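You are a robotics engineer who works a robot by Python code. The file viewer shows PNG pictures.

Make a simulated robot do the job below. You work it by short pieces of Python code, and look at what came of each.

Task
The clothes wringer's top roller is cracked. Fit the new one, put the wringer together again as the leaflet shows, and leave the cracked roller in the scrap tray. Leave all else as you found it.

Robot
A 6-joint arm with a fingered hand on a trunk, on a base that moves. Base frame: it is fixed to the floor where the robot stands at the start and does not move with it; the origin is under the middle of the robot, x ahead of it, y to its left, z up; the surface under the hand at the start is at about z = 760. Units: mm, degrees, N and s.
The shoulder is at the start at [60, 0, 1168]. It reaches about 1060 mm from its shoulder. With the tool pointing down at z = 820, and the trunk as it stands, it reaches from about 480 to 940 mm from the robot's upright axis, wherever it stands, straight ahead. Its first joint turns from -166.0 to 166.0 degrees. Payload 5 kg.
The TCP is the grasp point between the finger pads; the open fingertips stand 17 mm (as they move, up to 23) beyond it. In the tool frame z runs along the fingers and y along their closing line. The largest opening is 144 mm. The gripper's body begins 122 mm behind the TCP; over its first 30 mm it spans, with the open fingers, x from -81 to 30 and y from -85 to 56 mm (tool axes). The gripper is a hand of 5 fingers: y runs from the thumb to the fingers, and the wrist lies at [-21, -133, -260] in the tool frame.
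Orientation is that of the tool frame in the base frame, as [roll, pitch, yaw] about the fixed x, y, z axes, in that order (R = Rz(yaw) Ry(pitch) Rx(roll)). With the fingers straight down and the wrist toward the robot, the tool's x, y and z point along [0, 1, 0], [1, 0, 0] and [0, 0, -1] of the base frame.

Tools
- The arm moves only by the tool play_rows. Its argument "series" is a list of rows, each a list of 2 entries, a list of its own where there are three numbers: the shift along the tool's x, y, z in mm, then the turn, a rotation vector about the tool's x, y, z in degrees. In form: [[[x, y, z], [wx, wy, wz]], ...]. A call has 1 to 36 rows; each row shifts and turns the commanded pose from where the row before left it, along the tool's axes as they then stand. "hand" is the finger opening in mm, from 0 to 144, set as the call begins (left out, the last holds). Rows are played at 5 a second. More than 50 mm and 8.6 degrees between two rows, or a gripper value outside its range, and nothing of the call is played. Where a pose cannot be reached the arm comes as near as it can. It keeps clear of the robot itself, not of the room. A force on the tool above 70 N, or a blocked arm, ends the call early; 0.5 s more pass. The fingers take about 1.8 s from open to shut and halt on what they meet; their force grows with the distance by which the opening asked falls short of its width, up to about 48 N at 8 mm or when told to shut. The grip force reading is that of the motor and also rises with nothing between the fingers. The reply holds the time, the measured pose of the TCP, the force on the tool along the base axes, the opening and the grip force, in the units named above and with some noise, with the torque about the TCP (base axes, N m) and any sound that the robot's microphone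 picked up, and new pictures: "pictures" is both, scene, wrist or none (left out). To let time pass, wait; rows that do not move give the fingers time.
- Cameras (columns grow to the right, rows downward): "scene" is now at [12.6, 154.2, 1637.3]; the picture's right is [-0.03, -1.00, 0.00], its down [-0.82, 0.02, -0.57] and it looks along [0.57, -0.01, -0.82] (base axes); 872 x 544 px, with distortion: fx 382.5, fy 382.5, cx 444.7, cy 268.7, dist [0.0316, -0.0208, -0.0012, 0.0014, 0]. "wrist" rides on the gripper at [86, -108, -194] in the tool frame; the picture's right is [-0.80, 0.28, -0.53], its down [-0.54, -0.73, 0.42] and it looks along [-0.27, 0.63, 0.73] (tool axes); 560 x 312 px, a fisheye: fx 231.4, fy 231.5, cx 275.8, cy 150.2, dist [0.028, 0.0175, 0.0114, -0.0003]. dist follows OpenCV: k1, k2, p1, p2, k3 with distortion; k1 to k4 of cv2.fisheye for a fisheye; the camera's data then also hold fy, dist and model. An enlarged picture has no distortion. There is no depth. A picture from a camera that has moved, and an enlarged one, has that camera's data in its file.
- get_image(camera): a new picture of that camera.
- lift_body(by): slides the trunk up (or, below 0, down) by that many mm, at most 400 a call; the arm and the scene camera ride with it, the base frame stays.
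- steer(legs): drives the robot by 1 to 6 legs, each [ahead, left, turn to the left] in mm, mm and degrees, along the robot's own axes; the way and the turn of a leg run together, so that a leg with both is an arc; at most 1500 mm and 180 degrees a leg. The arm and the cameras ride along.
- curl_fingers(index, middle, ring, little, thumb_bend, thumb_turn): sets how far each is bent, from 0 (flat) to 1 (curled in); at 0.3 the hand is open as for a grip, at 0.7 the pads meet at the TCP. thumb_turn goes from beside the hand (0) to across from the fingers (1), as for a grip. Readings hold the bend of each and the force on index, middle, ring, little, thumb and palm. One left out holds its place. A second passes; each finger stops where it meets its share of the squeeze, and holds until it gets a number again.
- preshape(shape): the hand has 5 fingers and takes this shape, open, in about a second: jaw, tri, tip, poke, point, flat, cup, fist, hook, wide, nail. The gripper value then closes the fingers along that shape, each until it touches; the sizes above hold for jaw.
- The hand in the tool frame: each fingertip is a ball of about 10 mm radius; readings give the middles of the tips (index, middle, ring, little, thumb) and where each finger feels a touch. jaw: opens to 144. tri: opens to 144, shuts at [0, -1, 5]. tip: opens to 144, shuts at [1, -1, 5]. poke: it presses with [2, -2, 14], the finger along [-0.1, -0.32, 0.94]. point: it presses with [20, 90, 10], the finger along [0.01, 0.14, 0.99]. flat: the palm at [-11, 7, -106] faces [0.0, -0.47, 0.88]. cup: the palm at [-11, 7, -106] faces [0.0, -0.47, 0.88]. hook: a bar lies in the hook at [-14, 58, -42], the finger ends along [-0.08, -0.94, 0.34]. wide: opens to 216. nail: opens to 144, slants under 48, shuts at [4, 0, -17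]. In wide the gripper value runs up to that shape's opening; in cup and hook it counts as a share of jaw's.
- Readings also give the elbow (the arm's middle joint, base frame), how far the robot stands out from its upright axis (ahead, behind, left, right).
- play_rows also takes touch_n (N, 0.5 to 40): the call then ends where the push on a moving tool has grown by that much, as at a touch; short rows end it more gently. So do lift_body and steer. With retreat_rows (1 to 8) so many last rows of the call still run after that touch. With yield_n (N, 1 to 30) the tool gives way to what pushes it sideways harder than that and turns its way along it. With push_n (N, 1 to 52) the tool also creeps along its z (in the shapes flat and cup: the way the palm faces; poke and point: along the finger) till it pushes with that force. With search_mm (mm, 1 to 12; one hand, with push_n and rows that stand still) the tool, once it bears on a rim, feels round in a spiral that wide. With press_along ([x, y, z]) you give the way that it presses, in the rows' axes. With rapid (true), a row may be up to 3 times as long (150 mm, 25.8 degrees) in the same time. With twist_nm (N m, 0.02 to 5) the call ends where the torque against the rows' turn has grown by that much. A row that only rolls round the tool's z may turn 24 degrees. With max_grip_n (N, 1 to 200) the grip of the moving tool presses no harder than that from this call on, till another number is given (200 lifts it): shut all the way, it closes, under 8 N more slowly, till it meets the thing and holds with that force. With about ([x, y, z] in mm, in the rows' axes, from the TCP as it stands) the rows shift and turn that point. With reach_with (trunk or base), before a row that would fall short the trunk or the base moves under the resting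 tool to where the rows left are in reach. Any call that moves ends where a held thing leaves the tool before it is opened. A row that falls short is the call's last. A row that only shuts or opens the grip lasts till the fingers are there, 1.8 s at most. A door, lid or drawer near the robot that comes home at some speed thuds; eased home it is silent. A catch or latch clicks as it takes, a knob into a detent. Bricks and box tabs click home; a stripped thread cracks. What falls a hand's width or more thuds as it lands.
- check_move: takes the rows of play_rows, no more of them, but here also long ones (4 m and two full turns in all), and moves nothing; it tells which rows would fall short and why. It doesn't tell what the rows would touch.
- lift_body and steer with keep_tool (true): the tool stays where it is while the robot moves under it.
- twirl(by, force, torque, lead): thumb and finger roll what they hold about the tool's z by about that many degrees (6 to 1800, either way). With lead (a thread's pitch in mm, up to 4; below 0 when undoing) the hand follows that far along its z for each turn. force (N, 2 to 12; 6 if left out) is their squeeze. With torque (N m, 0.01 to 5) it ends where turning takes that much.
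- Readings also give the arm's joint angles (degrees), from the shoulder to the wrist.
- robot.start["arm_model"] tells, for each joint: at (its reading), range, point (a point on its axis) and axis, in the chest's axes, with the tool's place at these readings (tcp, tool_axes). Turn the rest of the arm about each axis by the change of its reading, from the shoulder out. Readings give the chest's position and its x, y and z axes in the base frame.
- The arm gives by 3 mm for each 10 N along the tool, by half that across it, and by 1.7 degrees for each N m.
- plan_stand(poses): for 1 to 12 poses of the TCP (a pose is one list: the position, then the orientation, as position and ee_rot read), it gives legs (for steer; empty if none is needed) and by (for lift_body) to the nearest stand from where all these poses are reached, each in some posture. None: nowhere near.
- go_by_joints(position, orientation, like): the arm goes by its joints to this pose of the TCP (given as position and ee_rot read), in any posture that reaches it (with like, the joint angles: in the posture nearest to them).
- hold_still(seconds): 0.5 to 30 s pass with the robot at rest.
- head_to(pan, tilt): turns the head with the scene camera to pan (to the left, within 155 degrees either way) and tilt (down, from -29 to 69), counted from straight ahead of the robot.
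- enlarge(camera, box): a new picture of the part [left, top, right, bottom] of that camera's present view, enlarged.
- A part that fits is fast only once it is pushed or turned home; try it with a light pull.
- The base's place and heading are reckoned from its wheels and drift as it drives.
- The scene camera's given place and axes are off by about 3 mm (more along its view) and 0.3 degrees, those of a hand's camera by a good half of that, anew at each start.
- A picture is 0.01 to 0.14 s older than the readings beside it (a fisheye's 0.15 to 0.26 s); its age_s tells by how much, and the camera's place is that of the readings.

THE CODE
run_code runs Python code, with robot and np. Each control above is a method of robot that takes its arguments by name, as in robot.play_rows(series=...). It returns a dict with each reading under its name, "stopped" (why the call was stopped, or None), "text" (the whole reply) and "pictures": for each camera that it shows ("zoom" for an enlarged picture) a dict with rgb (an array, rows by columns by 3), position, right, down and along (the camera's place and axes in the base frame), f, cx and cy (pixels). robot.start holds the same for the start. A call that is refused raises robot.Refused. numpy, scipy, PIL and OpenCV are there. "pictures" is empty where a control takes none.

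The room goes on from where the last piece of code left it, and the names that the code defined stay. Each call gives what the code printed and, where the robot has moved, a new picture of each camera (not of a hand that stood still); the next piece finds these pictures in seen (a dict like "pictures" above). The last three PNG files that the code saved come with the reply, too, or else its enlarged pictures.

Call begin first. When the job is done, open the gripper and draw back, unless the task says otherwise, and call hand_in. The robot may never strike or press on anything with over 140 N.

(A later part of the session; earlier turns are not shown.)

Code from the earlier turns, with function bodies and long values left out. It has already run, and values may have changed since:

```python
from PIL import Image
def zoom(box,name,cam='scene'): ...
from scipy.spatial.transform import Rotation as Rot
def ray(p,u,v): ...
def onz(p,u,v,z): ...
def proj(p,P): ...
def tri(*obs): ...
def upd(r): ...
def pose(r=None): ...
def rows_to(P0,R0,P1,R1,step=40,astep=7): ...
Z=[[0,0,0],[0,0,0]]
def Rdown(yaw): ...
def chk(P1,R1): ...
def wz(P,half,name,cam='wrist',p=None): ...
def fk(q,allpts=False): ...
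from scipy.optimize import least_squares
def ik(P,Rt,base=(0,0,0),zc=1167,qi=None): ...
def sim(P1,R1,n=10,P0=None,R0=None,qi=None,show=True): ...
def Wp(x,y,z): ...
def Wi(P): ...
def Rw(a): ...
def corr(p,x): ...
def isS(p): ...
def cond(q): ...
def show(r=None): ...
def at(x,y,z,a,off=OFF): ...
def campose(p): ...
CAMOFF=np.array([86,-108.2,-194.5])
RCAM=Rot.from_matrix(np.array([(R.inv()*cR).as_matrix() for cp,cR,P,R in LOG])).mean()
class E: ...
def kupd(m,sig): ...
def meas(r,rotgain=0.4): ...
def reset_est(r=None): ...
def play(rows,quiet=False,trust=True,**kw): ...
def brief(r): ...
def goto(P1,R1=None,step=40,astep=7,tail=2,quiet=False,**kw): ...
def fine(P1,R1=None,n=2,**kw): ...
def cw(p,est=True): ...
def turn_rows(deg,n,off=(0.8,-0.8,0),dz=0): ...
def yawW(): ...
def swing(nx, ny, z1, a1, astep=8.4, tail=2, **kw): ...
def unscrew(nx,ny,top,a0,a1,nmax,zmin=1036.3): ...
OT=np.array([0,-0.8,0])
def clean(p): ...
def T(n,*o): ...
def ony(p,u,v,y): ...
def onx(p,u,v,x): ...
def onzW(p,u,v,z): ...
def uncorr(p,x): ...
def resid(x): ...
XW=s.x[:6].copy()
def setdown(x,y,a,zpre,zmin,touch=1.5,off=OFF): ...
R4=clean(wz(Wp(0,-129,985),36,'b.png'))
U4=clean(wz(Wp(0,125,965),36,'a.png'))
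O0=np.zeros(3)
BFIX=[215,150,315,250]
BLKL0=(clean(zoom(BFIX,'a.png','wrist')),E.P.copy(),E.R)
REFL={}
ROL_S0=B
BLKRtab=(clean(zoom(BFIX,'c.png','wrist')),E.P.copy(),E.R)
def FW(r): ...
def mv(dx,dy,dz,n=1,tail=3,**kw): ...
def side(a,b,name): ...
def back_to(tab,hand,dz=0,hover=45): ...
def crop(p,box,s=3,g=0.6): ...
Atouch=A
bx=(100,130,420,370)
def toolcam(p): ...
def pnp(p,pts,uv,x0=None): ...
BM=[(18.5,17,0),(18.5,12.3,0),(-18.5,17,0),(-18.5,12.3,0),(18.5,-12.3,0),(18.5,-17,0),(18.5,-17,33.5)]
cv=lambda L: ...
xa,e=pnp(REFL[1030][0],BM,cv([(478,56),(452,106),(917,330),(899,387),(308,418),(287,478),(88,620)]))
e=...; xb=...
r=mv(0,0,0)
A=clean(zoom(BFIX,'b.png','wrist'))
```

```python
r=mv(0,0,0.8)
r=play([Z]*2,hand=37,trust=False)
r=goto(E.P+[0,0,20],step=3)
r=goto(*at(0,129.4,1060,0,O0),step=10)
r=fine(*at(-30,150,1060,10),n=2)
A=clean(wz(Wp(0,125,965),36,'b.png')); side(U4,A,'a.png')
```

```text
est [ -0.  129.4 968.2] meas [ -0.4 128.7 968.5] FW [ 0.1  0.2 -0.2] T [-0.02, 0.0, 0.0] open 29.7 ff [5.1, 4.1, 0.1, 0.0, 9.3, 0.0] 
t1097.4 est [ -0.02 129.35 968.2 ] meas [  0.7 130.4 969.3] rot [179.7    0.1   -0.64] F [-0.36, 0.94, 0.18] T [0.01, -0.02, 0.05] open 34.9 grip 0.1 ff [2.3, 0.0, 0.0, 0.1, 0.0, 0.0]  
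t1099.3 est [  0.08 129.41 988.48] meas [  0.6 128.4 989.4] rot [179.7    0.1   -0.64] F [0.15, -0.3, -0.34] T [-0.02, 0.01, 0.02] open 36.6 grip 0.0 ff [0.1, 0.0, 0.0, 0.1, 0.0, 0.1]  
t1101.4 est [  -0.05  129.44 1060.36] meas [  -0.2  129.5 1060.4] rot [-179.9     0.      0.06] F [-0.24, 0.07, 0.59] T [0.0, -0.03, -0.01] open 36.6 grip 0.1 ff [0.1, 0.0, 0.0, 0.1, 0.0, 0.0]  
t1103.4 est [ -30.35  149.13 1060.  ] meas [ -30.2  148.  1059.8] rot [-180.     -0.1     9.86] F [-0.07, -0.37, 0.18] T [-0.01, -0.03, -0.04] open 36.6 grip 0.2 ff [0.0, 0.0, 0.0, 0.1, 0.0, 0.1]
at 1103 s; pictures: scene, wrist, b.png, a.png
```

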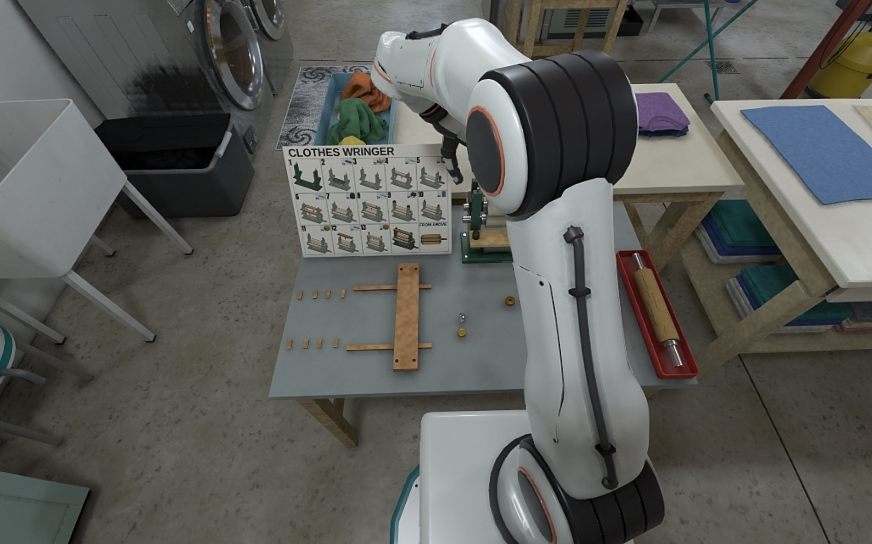

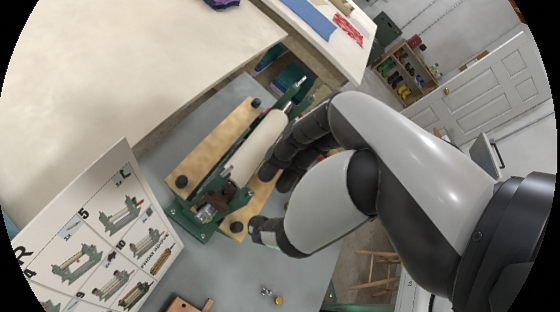

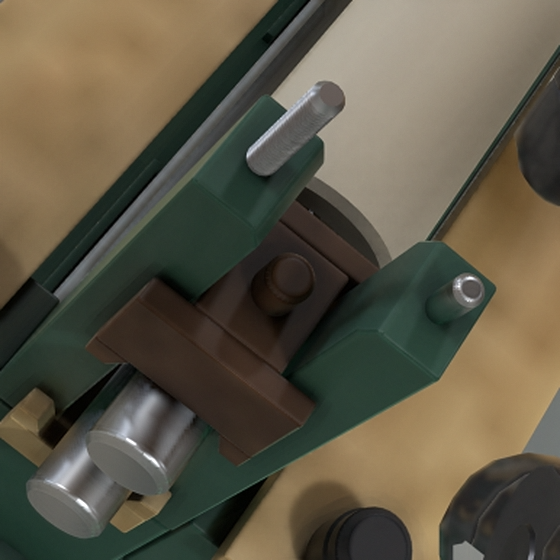

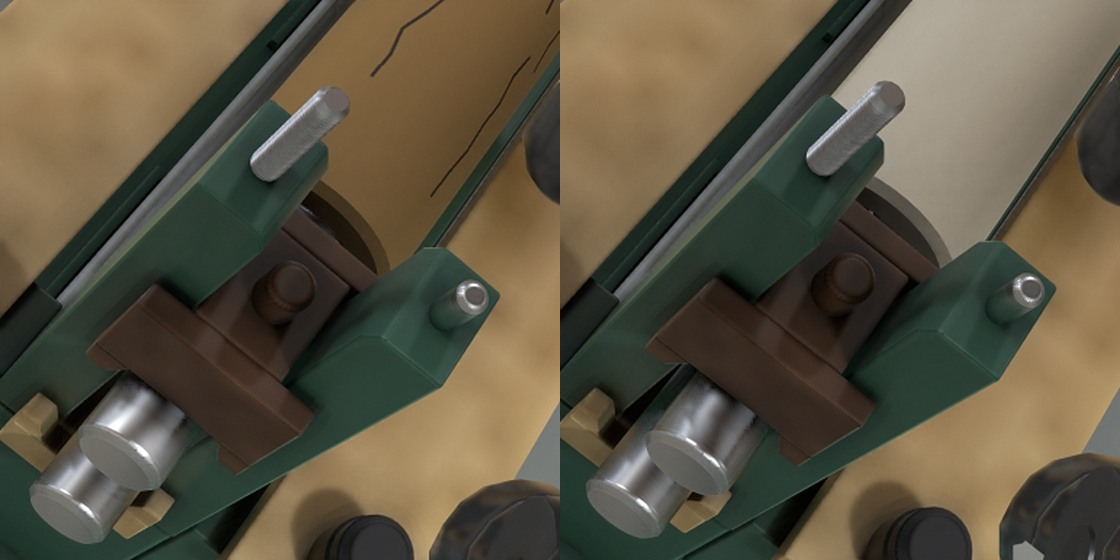

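```python
r=goto(*at(-180,-150,1070,0,O0),hand=44)
r=back_to(BLKRtab,44,dz=0.3)
A=clean(zoom(BFIX,'b.png','wrist')); side(BLKRtab[0],A,'a.png')
```

```text
t1106.5 est [-179.59 -150.54 1069.36] meas [-178.3 -151.  1068.1] rot [-180.     -0.2     0.26] F [0.22, -0.38, 0.19] T [0.02, 0.01, -0.02] open 43.0 grip 0.0 ff [0.1, 0.0, 0.1, 0.2, 0.0, 0.0]  
t1108.4 est [-181.73 -154.62  863.77] meas [-181.9 -155.9  862.8] rot [-179.9    -0.2     0.16] F [0.75, 0.26, -0.64] T [0.0, -0.04, 0.0] open 43.0 grip 0.0 ff [0.0, 0.0, 0.1, 0.0, 0.0, 0.1]  
t1110.1 est [-182.27 -155.16  839.01] meas [-183.9 -156.4  838.4] rot [-179.8     0.2    -0.14] F [0.13, -0.27, -0.05] T [0.0, 0.02, 0.0] open 43.0 grip 0.0 ff [0.0, 0.1, 0.0, 0.0, 0.1, 0.1]  
t1113.7 est [-182.06 -155.22  796.73] meas [-182.1 -156.2  797.1] rot [-179.8     0.2    -0.14] F [0.33, -0.16, -0.21] T [0.01, 0.01, -0.01] open 43.0 grip 0.2 ff [0.0, 0.0, 0.0, 0.1, 0.0, 0.1]  
t1114.6 est [-182.19 -154.92  794.53] meas [-181.7 -154.7  795. ] rot [-179.8    -0.3    -0.24] F [0.04, 0.32, -0.22] T [0.0, 0.02, 0.0] open 43.0 grip 0.1 ff [0.0, 0.0, 0.0, 0.1, 0.0, 0.0]
at 1115 s; pictures: scene, wrist, b.png, a.png
```

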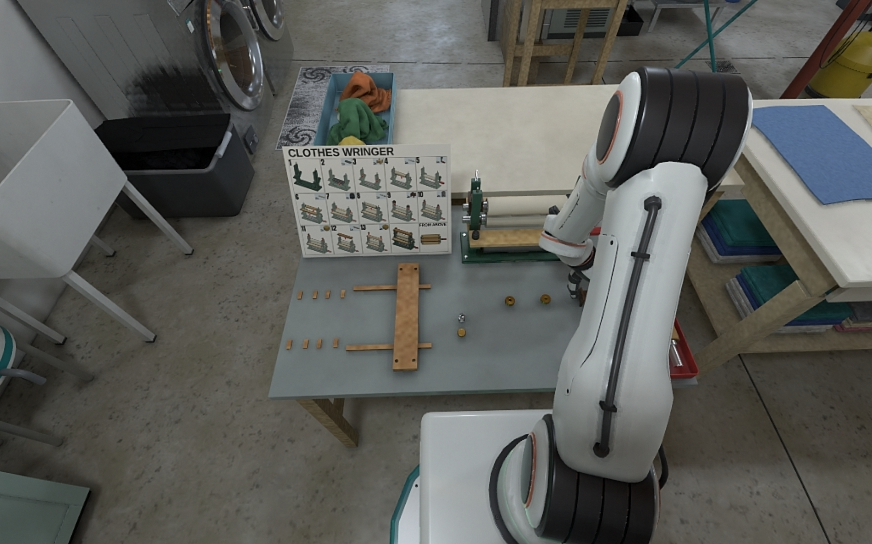

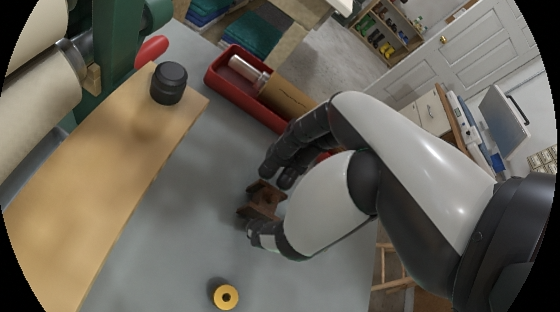

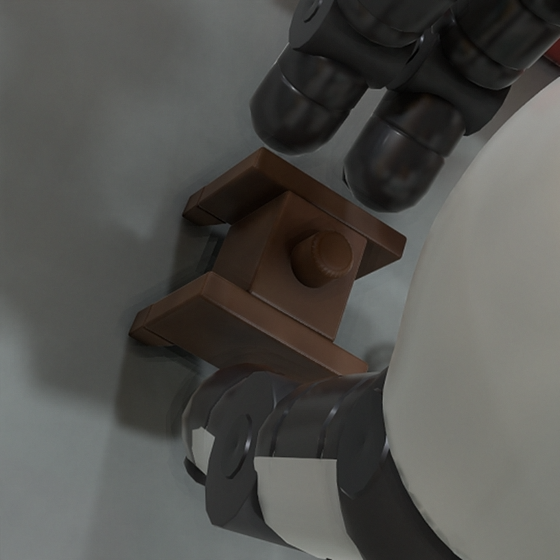

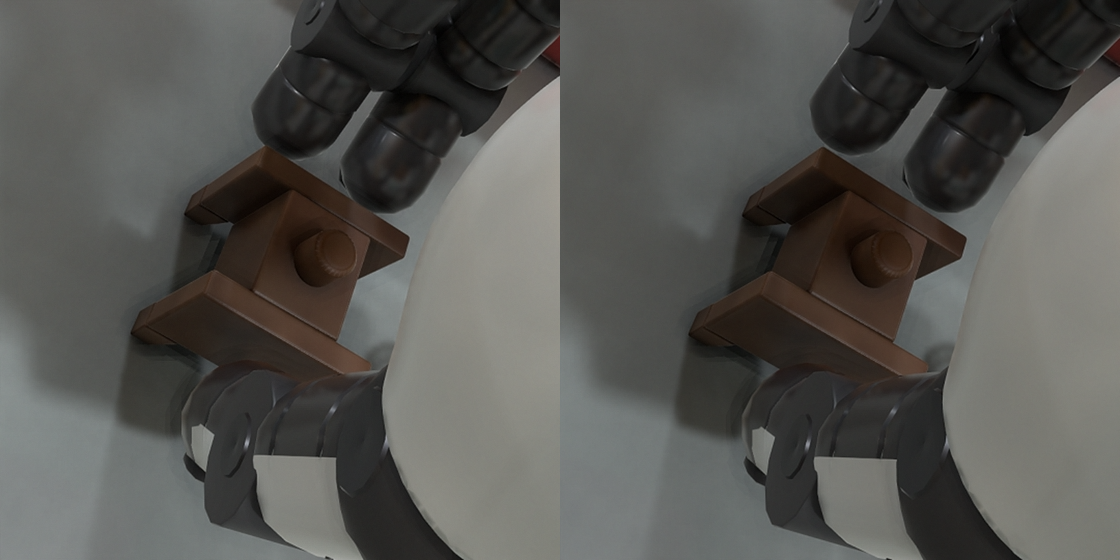

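```python
r=play([Z]*4,hand=0,max_grip_n=10,trust=False); show()
r=goto(E.P+[0,0,40],step=8); assert r['opening']>25
r=goto(*at(-180,-150,1085,0,O0),step=25)
r=goto(*at(0,-129.8,1085,0,O0),step=25)
r=fine(*at(0,-129.8,1072,0,O0),n=2)
r=goto(*at(0,-129.8,1042,0,O0),step=2,touch_n=2); assert not r['stopped']
r=fine(*at(0,-129.8,1039,0,O0),n=2,step=2)
A=clean(zoom(BFIX,'b.png','wrist'))
Image.fromarray(crop(A,bx)).save('a.png')
```

```text
t1116.4 est [-182.19 -154.92  794.53] meas [-181.8 -154.7  795. ] rot [-179.8    -0.3    -0.24] F [-0.04, 0.25, 0.1] T [-0.02, 0.0, 0.01] open 29.4 grip 9.8 ff [5.4, 4.3, 0.1, 0.1, 9.7, 0.1]  
W [-181.75 -154.69  795.  ] yaw -0.2 tips [12.6, 24.9, 6.3] [0.7, -26.6, 4.0] touch [[12.2, 16.9, 5.5], [-12.2, 17.1, 5.5], None, None, [-0.1, -18.5, 4.3]] mean [-0.04, 0.25, 0.1] q [12.6, 38.5, 0.0, 119.1, -84.4, 43.7, 131.7]
t1117.9 est [-182.45 -154.88  834.56] meas [-183.8 -154.2  834.9] rot [-179.8    -0.3    -0.24] F [-0.47, -0.13, 0.31] T [-0.02, 0.03, 0.02] open 29.4 grip 10.1 ff [5.5, 4.3, 0.0, 0.1, 9.7, 0.1]  
t1120.7 est [-180.66 -150.05 1085.09] meas [-181.6 -150.4 1085.6] rot [-179.8     0.1     0.46] F [-0.24, 0.33, 0.89] T [0.04, 0.03, -0.04] open 29.4 grip 9.4 ff [5.3, 4.1, 0.0, 0.1, 9.6, 0.0]  
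t1122.8 est [   0.24 -129.27 1085.78] meas [   0.1 -129.4 1087. ] rot [179.9    0.     0.26] F [0.99, -0.01, 0.27] T [0.0, -0.02, 0.03] open 29.4 grip 9.7 ff [5.3, 4.3, 0.1, 0.0, 9.6, 0.1]  
t1124.6 est [   0.53 -129.67 1072.19] meas [   1.6 -129.1 1072.9] rot [-180.      0.     -0.34] F [0.01, 0.0, 0.09] T [0.02, 0.02, 0.0] open 29.4 grip 9.7 ff [5.3, 4.2, 0.0, 0.0, 9.6, 0.1]  
t1128.6 est [   0.18 -129.71 1042.06] meas [   0.2 -130.  1041.8] rot [-180.      0.     -0.34] F [-0.19, -0.31, 0.12] T [-0.01, 0.01, 0.03] open 29.4 grip 10.1 ff [5.3, 4.1, 0.1, 0.0, 9.6, 0.0]  
t1130.6 est [  -0.  -129.8 1039. ] meas [  -0.2 -128.9 1037.3] rot [180.     0.1    0.16] F [0.41, -0.01, 0.18] T [0.02, -0.01, -0.01] open 29.4 grip 10.3 ff [5.4, 4.2, 0.0, 0.1, 9.6, 0.0]
at 1131 s; pictures: scene, wrist, b.png, a.png
```

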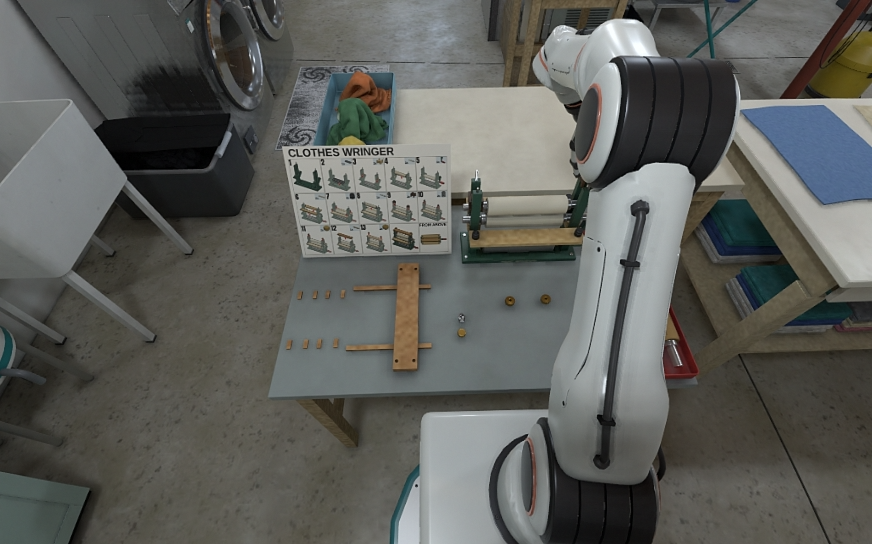

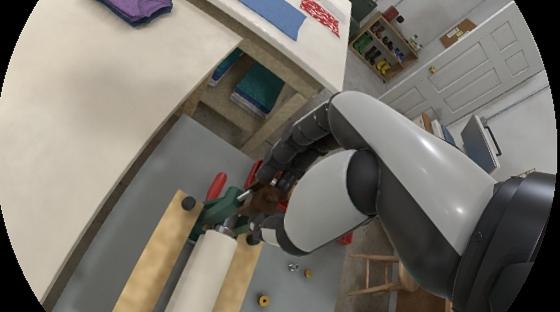

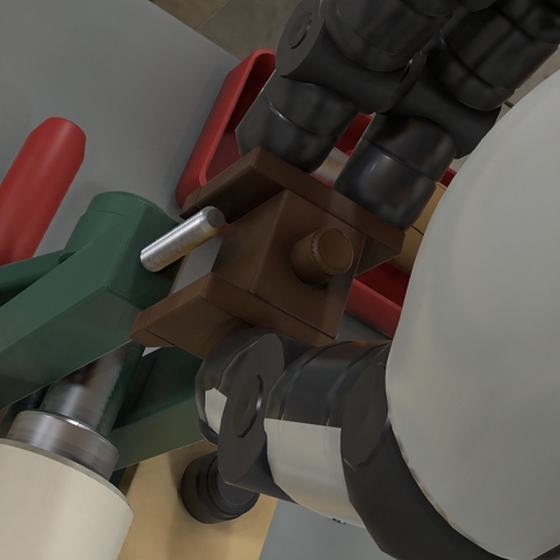

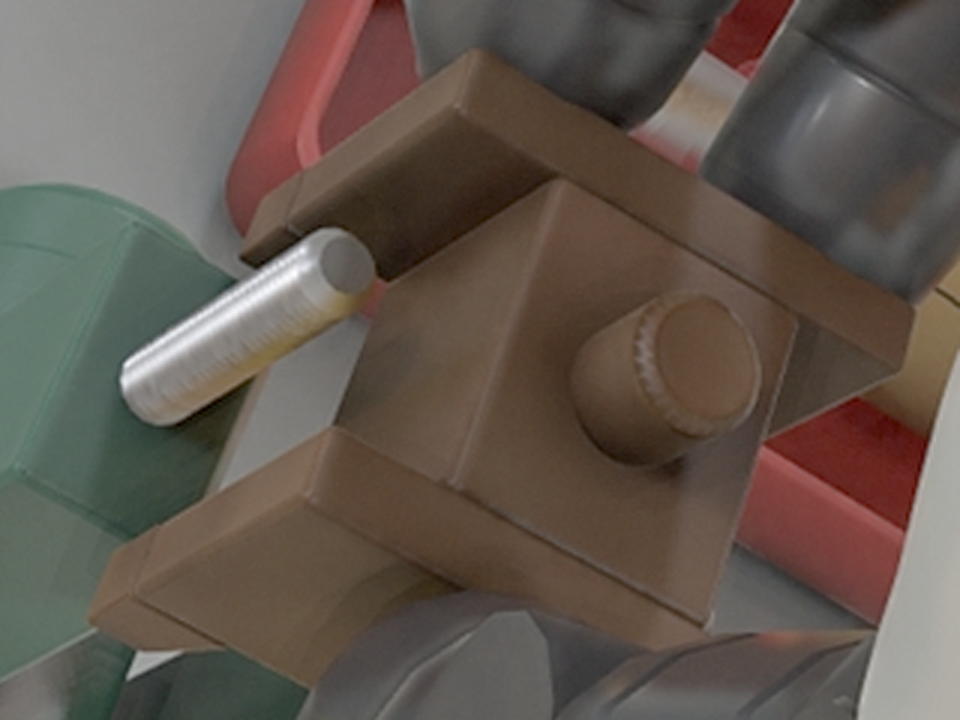

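```python
xb,e=pnp(A,BM+[(18.5,12.3,33.5)],cv([(476,48),(453,104),(915,312),(899,369),(331,426),(308,497),(89,618),(241,258)]));print(xb,e)
feet=Rot.from_rotvec(np.radians(xb[3:])).apply([(16,12.3,33.5),(-16,12.3,33.5),(16,-12.3,33.5),(-16,-12.3,33.5)])+xb[:3]; print(feet,feet.mean(0))
for z in (36,37):
    print([onz(toolcam(A),u,v,z) for u,v in cv([(132,222),(12,473)])])
```

```text
[ 0.4  -0.19  0.24  0.19 -0.48 -0.75] 1.140301988263161
[[ 16.28  11.79  33.92]
 [-15.72  12.21  33.65]
 [ 15.96 -12.81  33.84]
 [-16.04 -12.39  33.57]] [ 0.12 -0.3  33.74]
[array([26.84, 10.86, 36.  ]), array([ 27.05, -10.19,  36.  ])]
[array([26.59, 11.38, 37.  ]), array([26.8 , -9.76, 37.  ])]
at 1131 s; pictures: none, as the robot has not moved
```

```python
r=play([[[0.2,0.85,0],[0,0,0.6]],Z,Z,Z],trust=False)
r=mv(0,0,-12,n=16,touch_n=2)
A=clean(zoom(BFIX,'a.png','wrist'))
if not r['stopped']:
    r=mv(0,0,-18,n=18,touch_n=2)
if not r['stopped']:
    r=mv(0,0,-26,n=16,touch_n=2.5)
if not r['stopped']:
    r=mv(0,0,-18,n=22,touch_n=2.5)
show()
A=clean(zoom(BFIX,'b.png','wrist'))
```

```text
t1131.5 est [   0.2  -130.65 1039.  ] meas [  -0.6 -130.  1038.6] rot [180.     0.2   -0.34] F [0.02, -0.04, 0.26] T [0.0, 0.03, 0.02] open 29.4 grip 9.6 ff [5.2, 4.1, 0.0, 0.1, 9.6, 0.0]  
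est [   0.2 -130.6 1027. ] meas [   0.2 -131.1 1027.8] FW [ 0.1  0.  -0.3] T [0.03, -0.02, -0.01] open 29.4 ff [5.4, 4.3, 0.0, 0.1, 9.6, 0.0] 
est [   0.2 -130.6 1009. ] meas [   0.8 -130.1 1009.7] FW [ 0.  -0.3 -0.1] T [0.0, 0.02, -0.01] open 29.4 ff [5.3, 4.3, 0.0, 0.0, 9.5, 0.0] 
est [   0.2 -130.6  983. ] meas [  -0.6 -129.8  983.6] FW [-0.1  0.3  0.2] T [0.05, 0.0, -0.03] open 30.5 ff [4.9, 4.4, 0.0, 0.0, 9.3, 0.0] 
est [   0.2 -130.6  968.1] meas [  -0.5 -131.   968.1] FW [-0.3 -0.1  1. ] T [0.03, 0.0, 0.0] open 31.2 ff [5.4, 4.4, 0.0, 0.0, 11.5, 0.0] STOP
W [  -0.51 -130.99  968.1 ] yaw -0.3 tips [12.6, 24.9, 6.3] [0.5, -24.7, 4.7] touch [[13.6, 16.7, 5.3], [-12.4, 18.1, 5.2], None, None, [-0.1, -19.7, 4.9]] mean None q [6.5, 39.1, 0.0, 83.3, -63.0, 71.7, 86.3]
at 1149 s; pictures: scene, wrist, a.png, b.png
```

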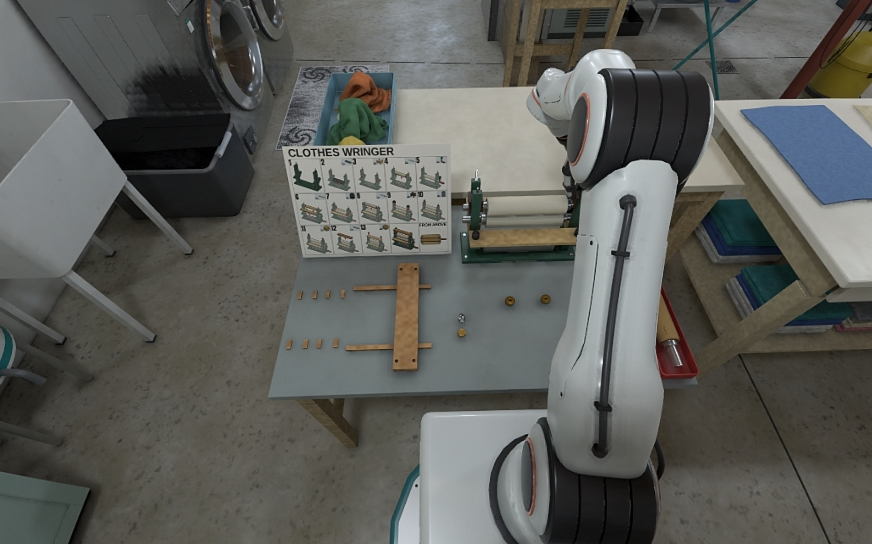

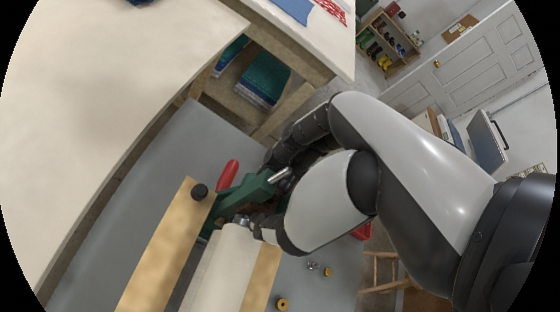

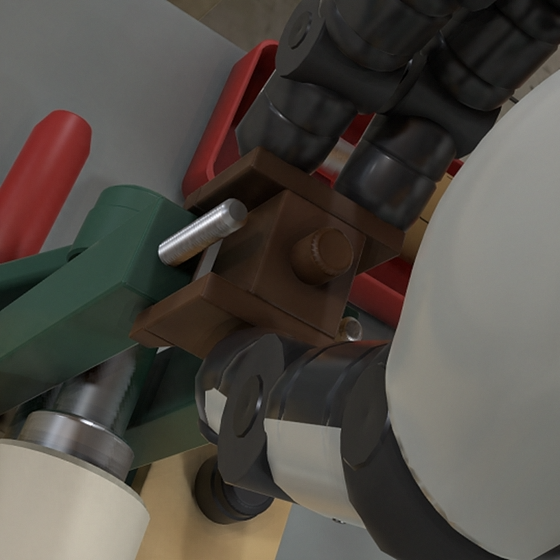

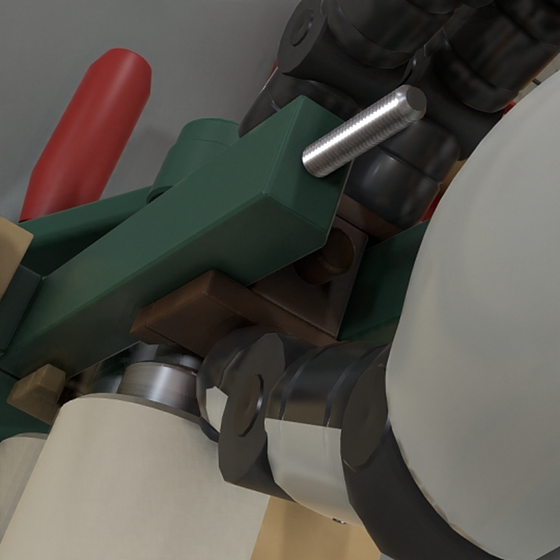

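```python
r=mv(0,0,2.5)
r=play([Z]*2,hand=37,trust=False)
r=goto(E.P+[0,0,20],step=3)
r=goto(*at(0,-130,1060,0,O0),step=10)
r=fine(*at(-55,-165,1060,10),n=2)
A=clean(wz(Wp(0,-129,985),36,'b.png')); side(R4,A,'a.png'); R5=A
r=goto(*at(0,0,1075,90,OT),hand=72)
r=fine(*at(0,0,1000,90,OT),n=2)
B=cw(zoom([450,130,620,250],'b.png'))
a=ROL_S0['rgb'][240:450]; b=B['rgb'][240:450]
Image.fromarray(np.vstack([a,b])).resize((1308,630)).save('c.png')
```

```text
est [   0.2 -130.6  970.6] meas [  -0.4 -131.4  971.7] FW [-0.1  0.3 -0.5] T [0.02, -0.05, -0.01] open 31.2 ff [4.9, 4.6, 0.0, 0.0, 9.9, 0.1] 
t1150.9 est [   0.2  -130.65  970.6 ] meas [  -0.5 -131.6  971.8] rot [180.     0.1   -0.34] F [0.16, -0.19, -0.02] T [-0.02, -0.03, -0.01] open 34.8 grip 0.1 ff [0.0, 0.0, 0.0, 0.1, 0.3, 0.1]  
t1152.8 est [   0.18 -130.4   991.54] meas [  -0.3 -129.5  991. ] rot [180.     0.2   -0.34] F [-0.41, 0.03, 0.58] T [-0.01, 0.0, 0.0] open 36.0 grip 0.1 ff [0.0, 0.0, 0.1, 0.0, 0.1, 0.0]  
t1154.7 est [  -0.02 -129.9  1060.17] meas [  -0.6 -129.3 1059.5] rot [180.     0.1   -0.34] F [0.28, -0.63, 0.76] T [-0.01, -0.05, 0.02] open 36.0 grip 0.0 ff [0.1, 0.0, 0.1, 0.0, 0.0, 0.0]  
t1157.3 est [ -55.35 -165.87 1060.  ] meas [ -55.9 -166.8 1061.7] rot [179.9   -0.2   10.16] F [0.13, -0.35, -0.16] T [-0.01, 0.01, -0.01] open 36.1 grip 0.1 ff [0.0, 0.1, 0.0, 0.0, 0.1, 0.0]  
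t1160.4 est [   0.48   -0.12 1074.75] meas [   0.3   -0.2 1074.7] rot [-179.8     0.2    89.86] F [-0.17, 1.14, 0.14] T [0.0, -0.02, 0.03] open 68.9 grip 0.0 ff [0.1, 0.0, 0.0, 0.0, 0.0, 0.1]  
t1162.3 est [   0.8    0.  1000. ] meas [  1.3  -1.5 999.2] rot [179.9    0.    89.86] F [-0.17, 0.2, -0.16] T [-0.01, 0.0, -0.03] open 68.9 grip 0.0 ff [0.0, 0.1, 0.0, 0.1, 0.1, 0.1]
at 1162 s; pictures: scene, wrist, a.png, b.png, c.png
```

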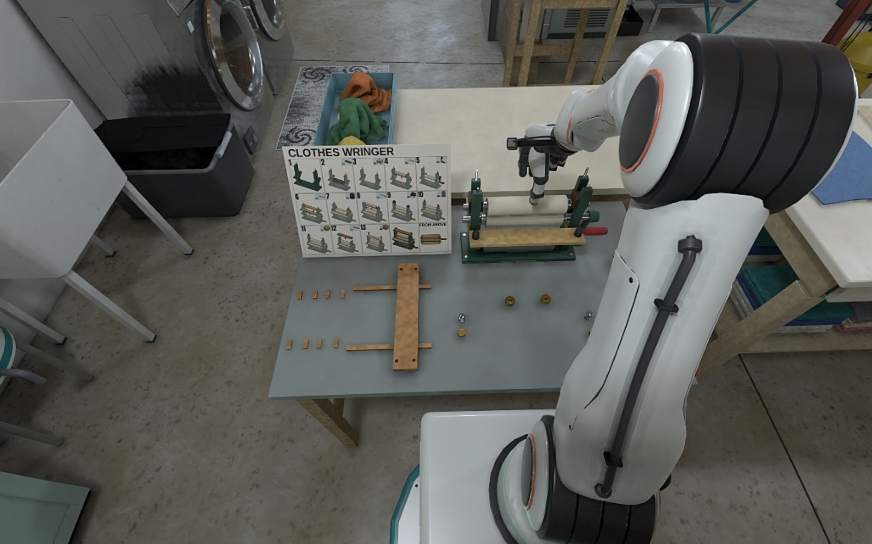

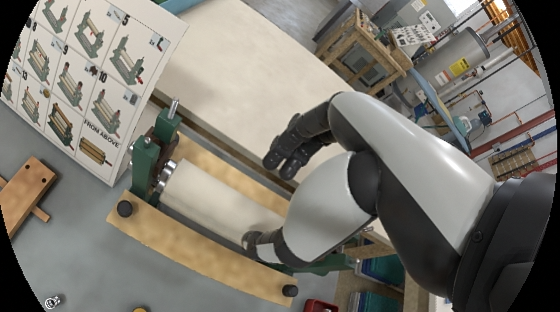

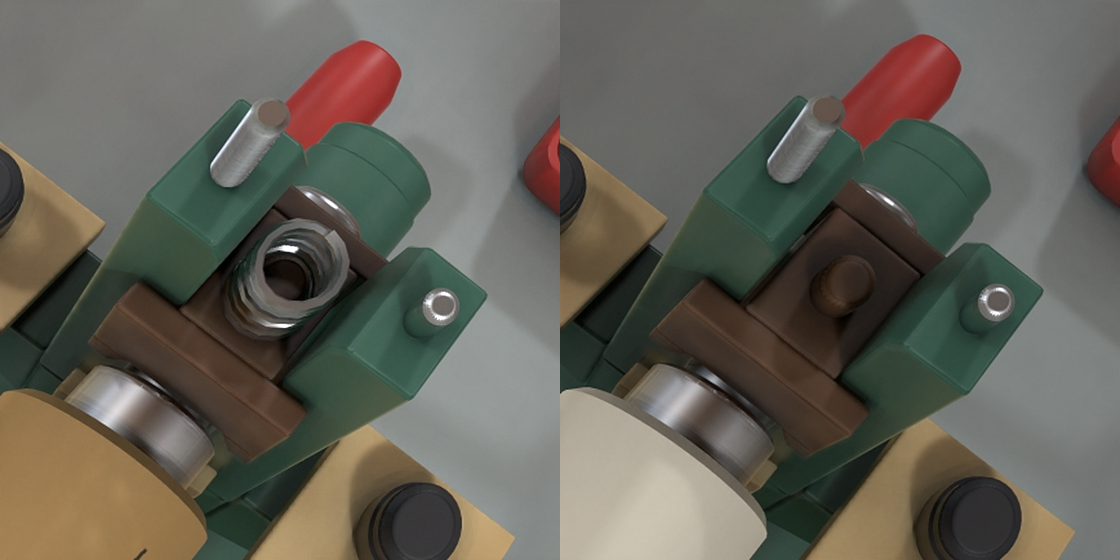

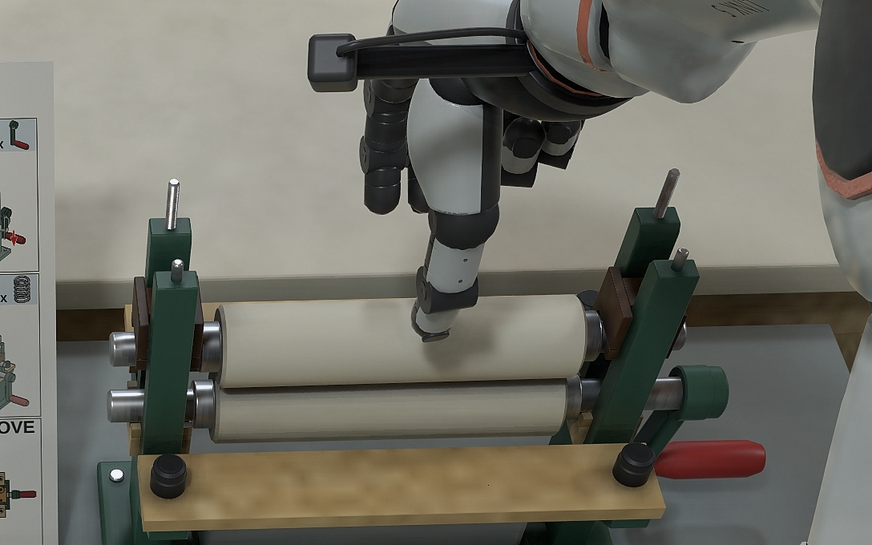

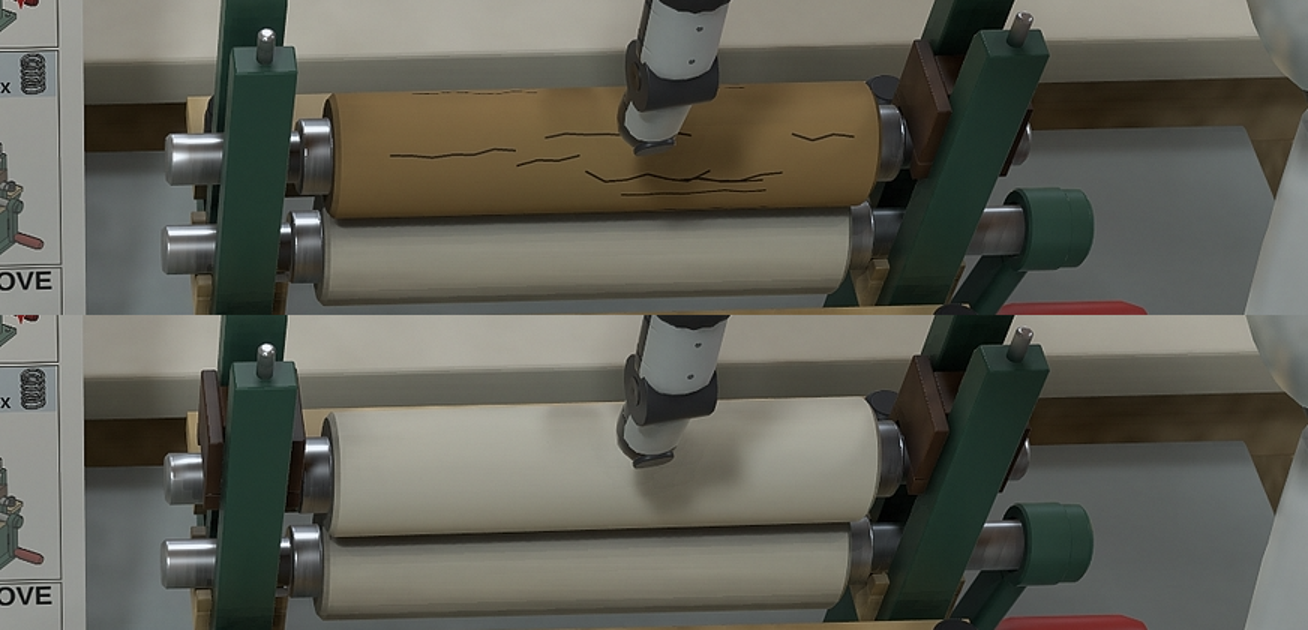

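```python
def cmp_roller(name='c.png'):
    B=cw(zoom([450,130,620,250],'b.png'))
    a=ROL_S0['rgb'][280:430]; b=B['rgb'][280:430]
    Image.fromarray(np.vstack([a[:,90:730],b[:,90:730]])).resize((1280,600),Image.BICUBIC).save(name); return B
r=fine(*at(-1,55,1000,90,OT),n=1)
r=goto(*at(-1,55,936,90,OT),step=4,touch_n=3); assert not r['stopped']
r=play([Z]*5,hand=0,max_grip_n=16,trust=False); show()
r=mv(0,0,1.5,n=2,tail=4)
for i in range(3): r=mv(0.8,0,0,tail=4)
B=cmp_roller()
```

```text
t1163.4 est [ -0.18  55.05 999.92] meas [  -0.8   55.2 1000.1] rot [179.9    0.1   89.96] F [-0.04, 0.83, -0.25] T [-0.01, 0.0, -0.03] open 69.0 grip 0.0 ff [0.1, 0.0, 0.2, 0.1, 0.0, 0.0]  
t1167.2 est [ -0.17  55.29 935.79] meas [ -0.8  55.2 935.5] rot [179.9    0.1   89.96] F [0.39, 0.0, 0.11] T [-0.02, -0.03, 0.01] open 69.0 grip 0.1 ff [0.1, 0.0, 0.1, 0.0, 0.1, 0.0]  
t1169.8 est [ -0.17  55.29 935.79] meas [ -0.7  55.4 935.1] rot [180.     0.    89.96] F [-0.02, 0.02, 0.02] T [0.04, 0.02, 0.04] open 41.9 grip 16.5 ff [7.3, 6.4, 0.0, 0.0, 14.0, 0.0]  
W [ -0.72  55.44 935.1 ] yaw 90.0 tips [12.3, 29.0, 5.8] [-0.5, -32.0, 4.3] touch [[12.1, 21.3, 5.1], [-12.8, 22.7, 4.8], None, None, [0.1, -23.9, 3.7]] mean [-0.02, 0.02, 0.02] q [4.5, 26.6, 0.0, 109.8, 21.8, 8.3, -29.7]
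est [ -0.2  55.3 937.3] meas [ -0.8  55.2 935.6] FW [-0.3  1.1 -3.9] T [0.01, -0.03, 0.0] open 40.6 ff [7.3, 6.3, 0.0, 0.1, 13.3, 0.0] 
est [  0.6  55.3 937.3] meas [ -0.6  55.9 934.3] FW [-0.   0.7 -3.9] T [0.01, 0.01, -0.03] open 40.6 ff [7.3, 6.2, 0.0, 0.0, 13.5, 0.0] 
est [  1.4  55.3 937.3] meas [  1.   56.2 934.9] FW [-0.6  0.5 -3.6] T [0.01, -0.01, -0.01] open 40.5 ff [7.3, 6.2, 0.0, 0.0, 13.6, 0.1] 
est [  2.2  55.3 937.3] meas [  1.4  56.2 935. ] FW [-1.8  1.4 -3.9] T [0.01, 0.02, -0.01] open 40.1 ff [6.8, 5.8, 0.1, 0.0, 14.3, 0.0]
at 1174 s; pictures: scene, wrist, b.png, c.png
```

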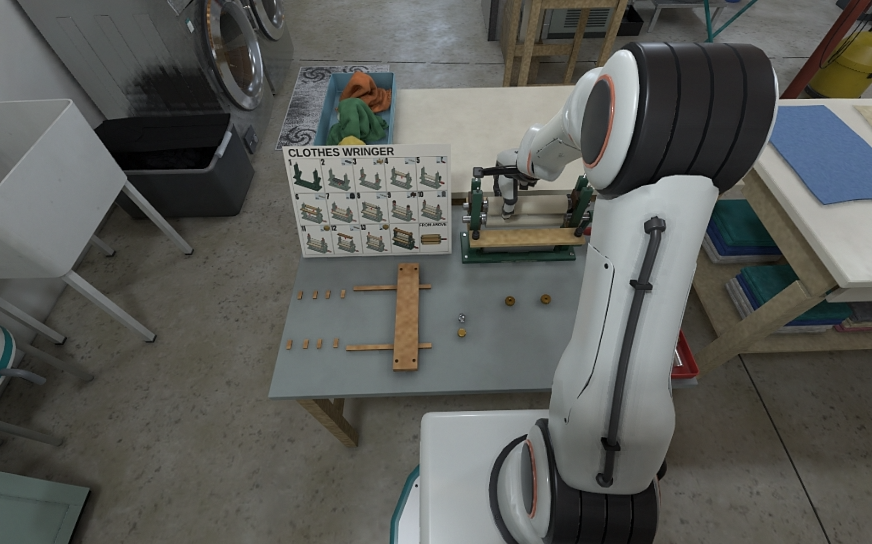

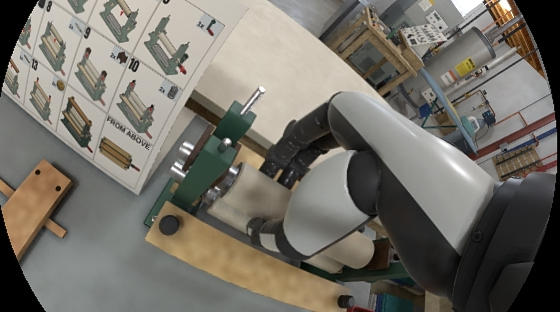

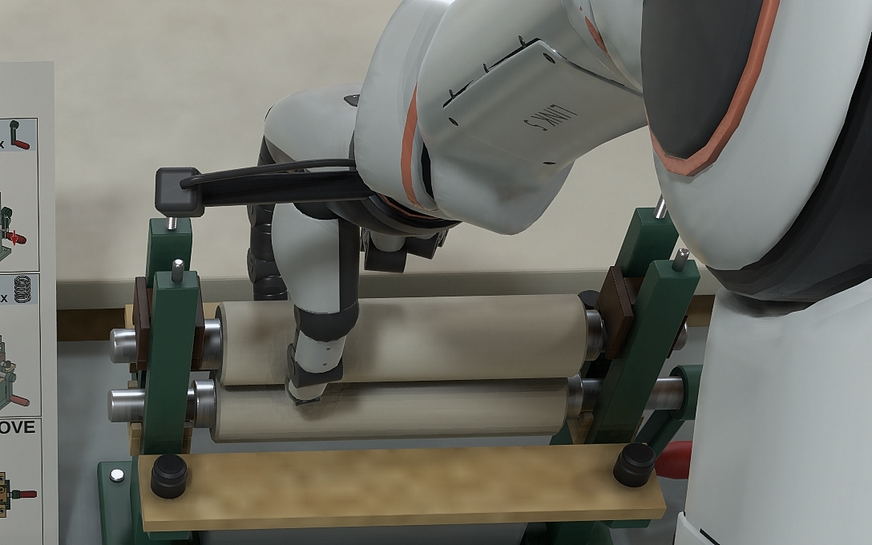

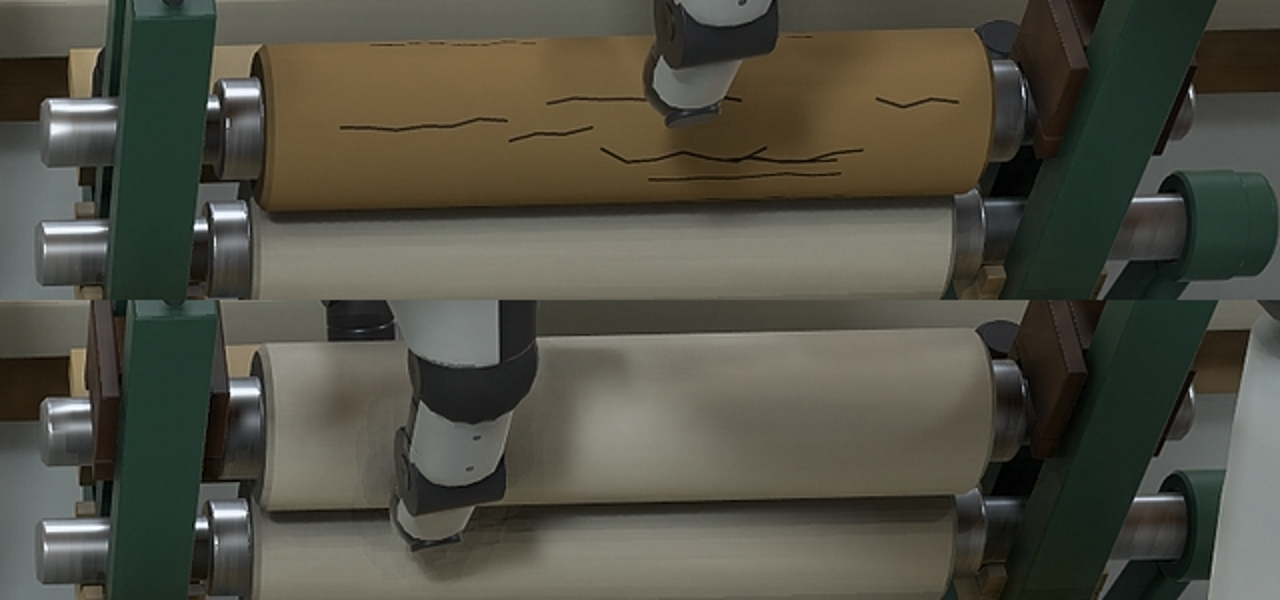

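```python
show()
```

```text
W [  1.42  56.22 935.  ] yaw 89.9 tips [12.1, 29.8, 6.1] [-0.5, -32.0, 4.3] touch [[11.7, 22.0, 5.1], [-12.7, 22.2, 5.6], None, None, [-0.7, -24.4, 4.8]] mean [-2.15, 0.79, -3.91] q [4.5, 26.8, 0.0, 109.3, 20.7, 8.6, -28.7]
at 1174 s; pictures: none, as the robot has not moved
```

```python
r=mv(-0.6,0,-1.4)
r=play([Z]*5,hand=70,trust=False); show()
P,R=E.P.copy(),E.R
r=goto(P+[0,0,30],R,step=5,touch_n=4); show()
if not r['stopped']:
    r=goto(*at(0,0,1000,90,OT),step=20,touch_n=5)
    B=cmp_roller()
```

```text
est [  1.6  55.3 935.9] meas [  1.3  55.9 934.7] FW [-1.8  1.8  0. ] T [-0.02, 0.05, -0.04] open 40.1 ff [7.0, 5.9, 0.1, 0.0, 14.4, 0.0] 
t1177.5 est [  1.63  55.29 935.89] meas [  2.5  55.  936.5] rot [179.9    0.    89.86] F [-0.41, 0.48, -0.34] T [-0.01, 0.02, 0.04] open 69.5 grip 0.1 ff [0.0, 0.0, 0.0, 0.0, 0.0, 0.0]  
W [  2.51  55.03 936.5 ] yaw 89.9 tips [11.9, 44.4, 5.7] [0.7, -46.7, 4.2] touch None mean [-0.41, 0.48, -0.34] q [4.5, 26.8, 0.0, 109.4, 21.2, 8.5, -29.1]
t1179.4 est [  1.56  55.17 965.98] meas [  2.3  54.1 966.3] rot [179.9    0.    89.96] F [-0.16, 0.17, 0.41] T [0.01, 0.04, -0.01] open 69.5 grip 0.2 ff [0.0, 0.1, 0.0, 0.0, 0.0, 0.1]  
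W [  2.33  54.15 966.3 ] yaw 90.0 tips [11.9, 44.4, 5.7] [0.7, -46.7, 4.2] touch None mean [-0.16, 0.17, 0.41] q [4.5, 23.7, 0.0, 108.9, 12.7, 12.3, -22.5]
t1182.7 est [   0.78    0.05 1000.18] meas [   1.2   -0.7 1000.7] rot [179.9    0.    89.86] F [-0.03, -0.35, 0.45] T [0.01, 0.0, 0.02] open 69.5 grip 0.2 ff [0.0, 0.1, 0.0, 0.1, 0.1, 0.0]
at 1183 s; pictures: scene, wrist, b.png, c.png
```

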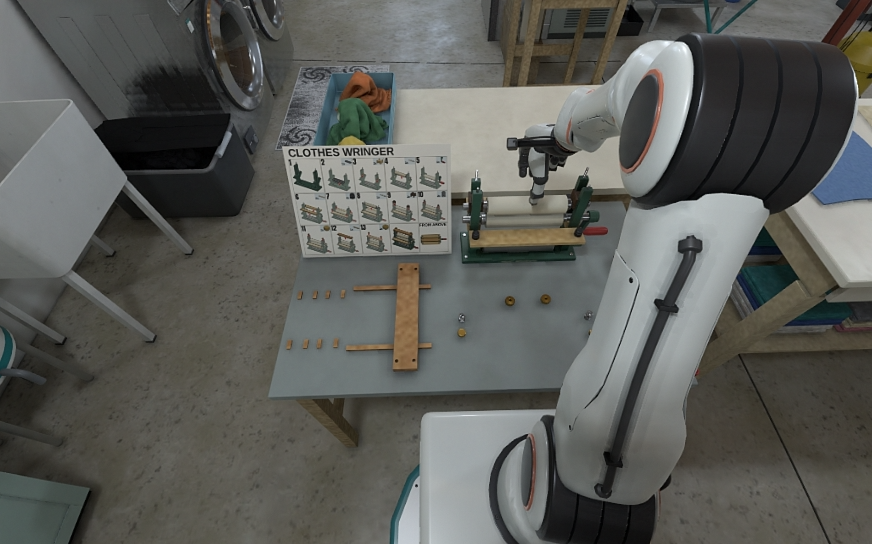

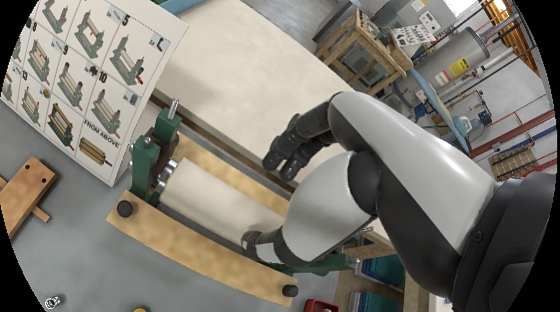

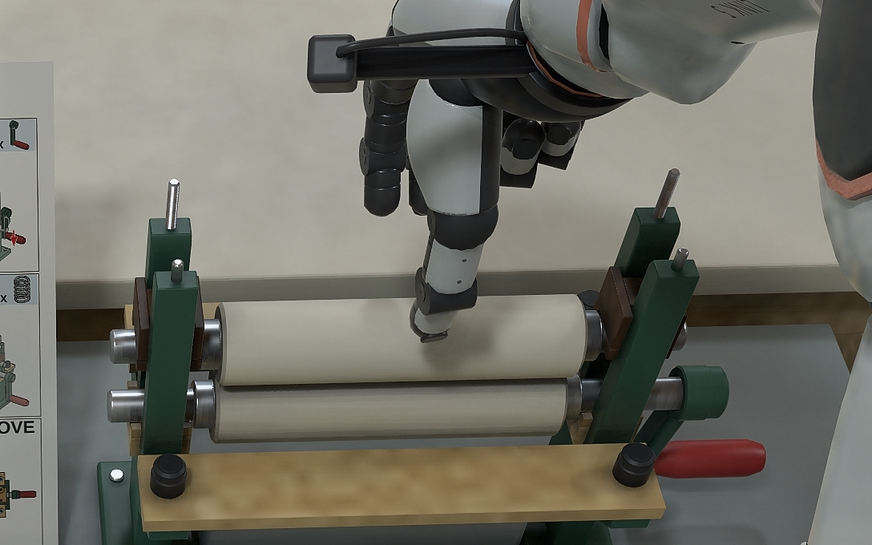

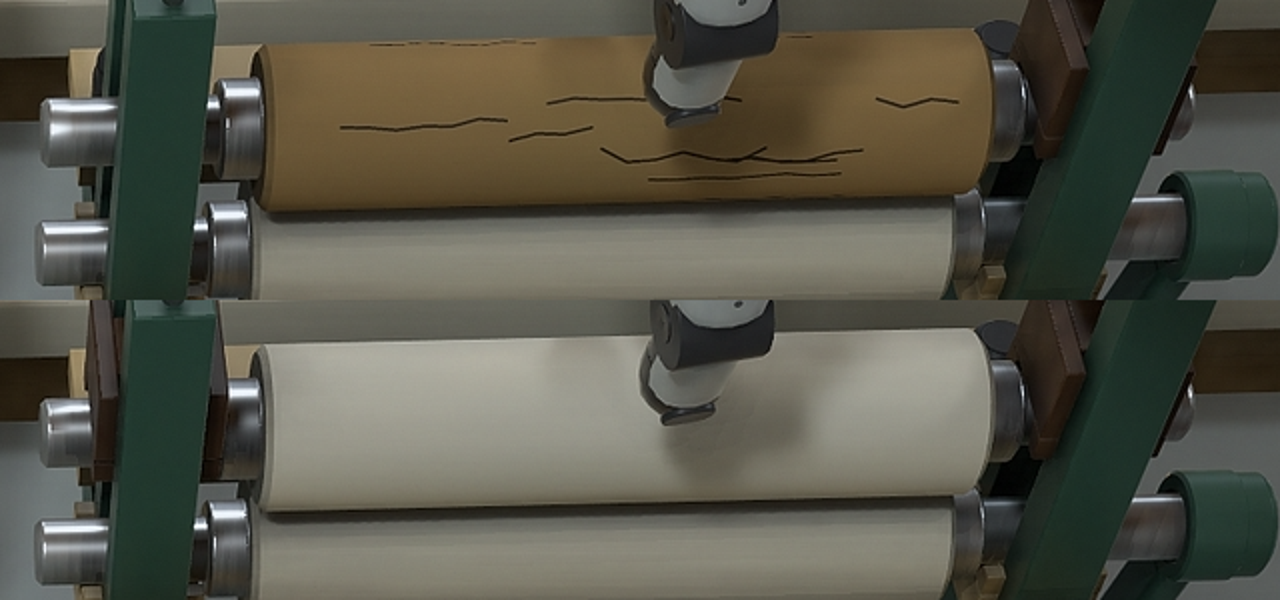

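```python
r=goto(*at(0,0,1085,90,OT),step=30)
r=upd(robot.preshape(shape='tip'))
r=goto(*at(-60,40,1085,0),hand=34); show()
```

```text
t1183.8 est [   0.86    0.14 1084.85] meas [   0.2    0.6 1085.1] rot [-179.8     0.2    90.36] F [-0.52, 0.11, 0.77] T [0.0, 0.02, 0.02] open 69.5 grip 0.1 ff [0.1, 0.1, 0.0, 0.1, 0.1, 0.0]  
t1188.0 est [ -60.13   39.91 1085.03] meas [ -59.5   40.7 1084.6] rot [179.9   -0.1    0.16] F [-0.13, 0.21, -0.25] T [0.01, 0.04, -0.03] open 31.9 grip 0.0 ff [0.0, 0.1, 0.1, 0.1, 0.1, 0.1]  
W [ -59.52   40.65 1084.6 ] yaw 0.2 tips [0.2, 27.0, 6.6] [0.0, -28.2, 5.3] touch None mean [-0.13, 0.21, -0.25] q [-10.2, 22.7, 0.0, 91.6, -64.7, 91.0, 85.6]
at 1188 s; pictures: scene, wrist
```

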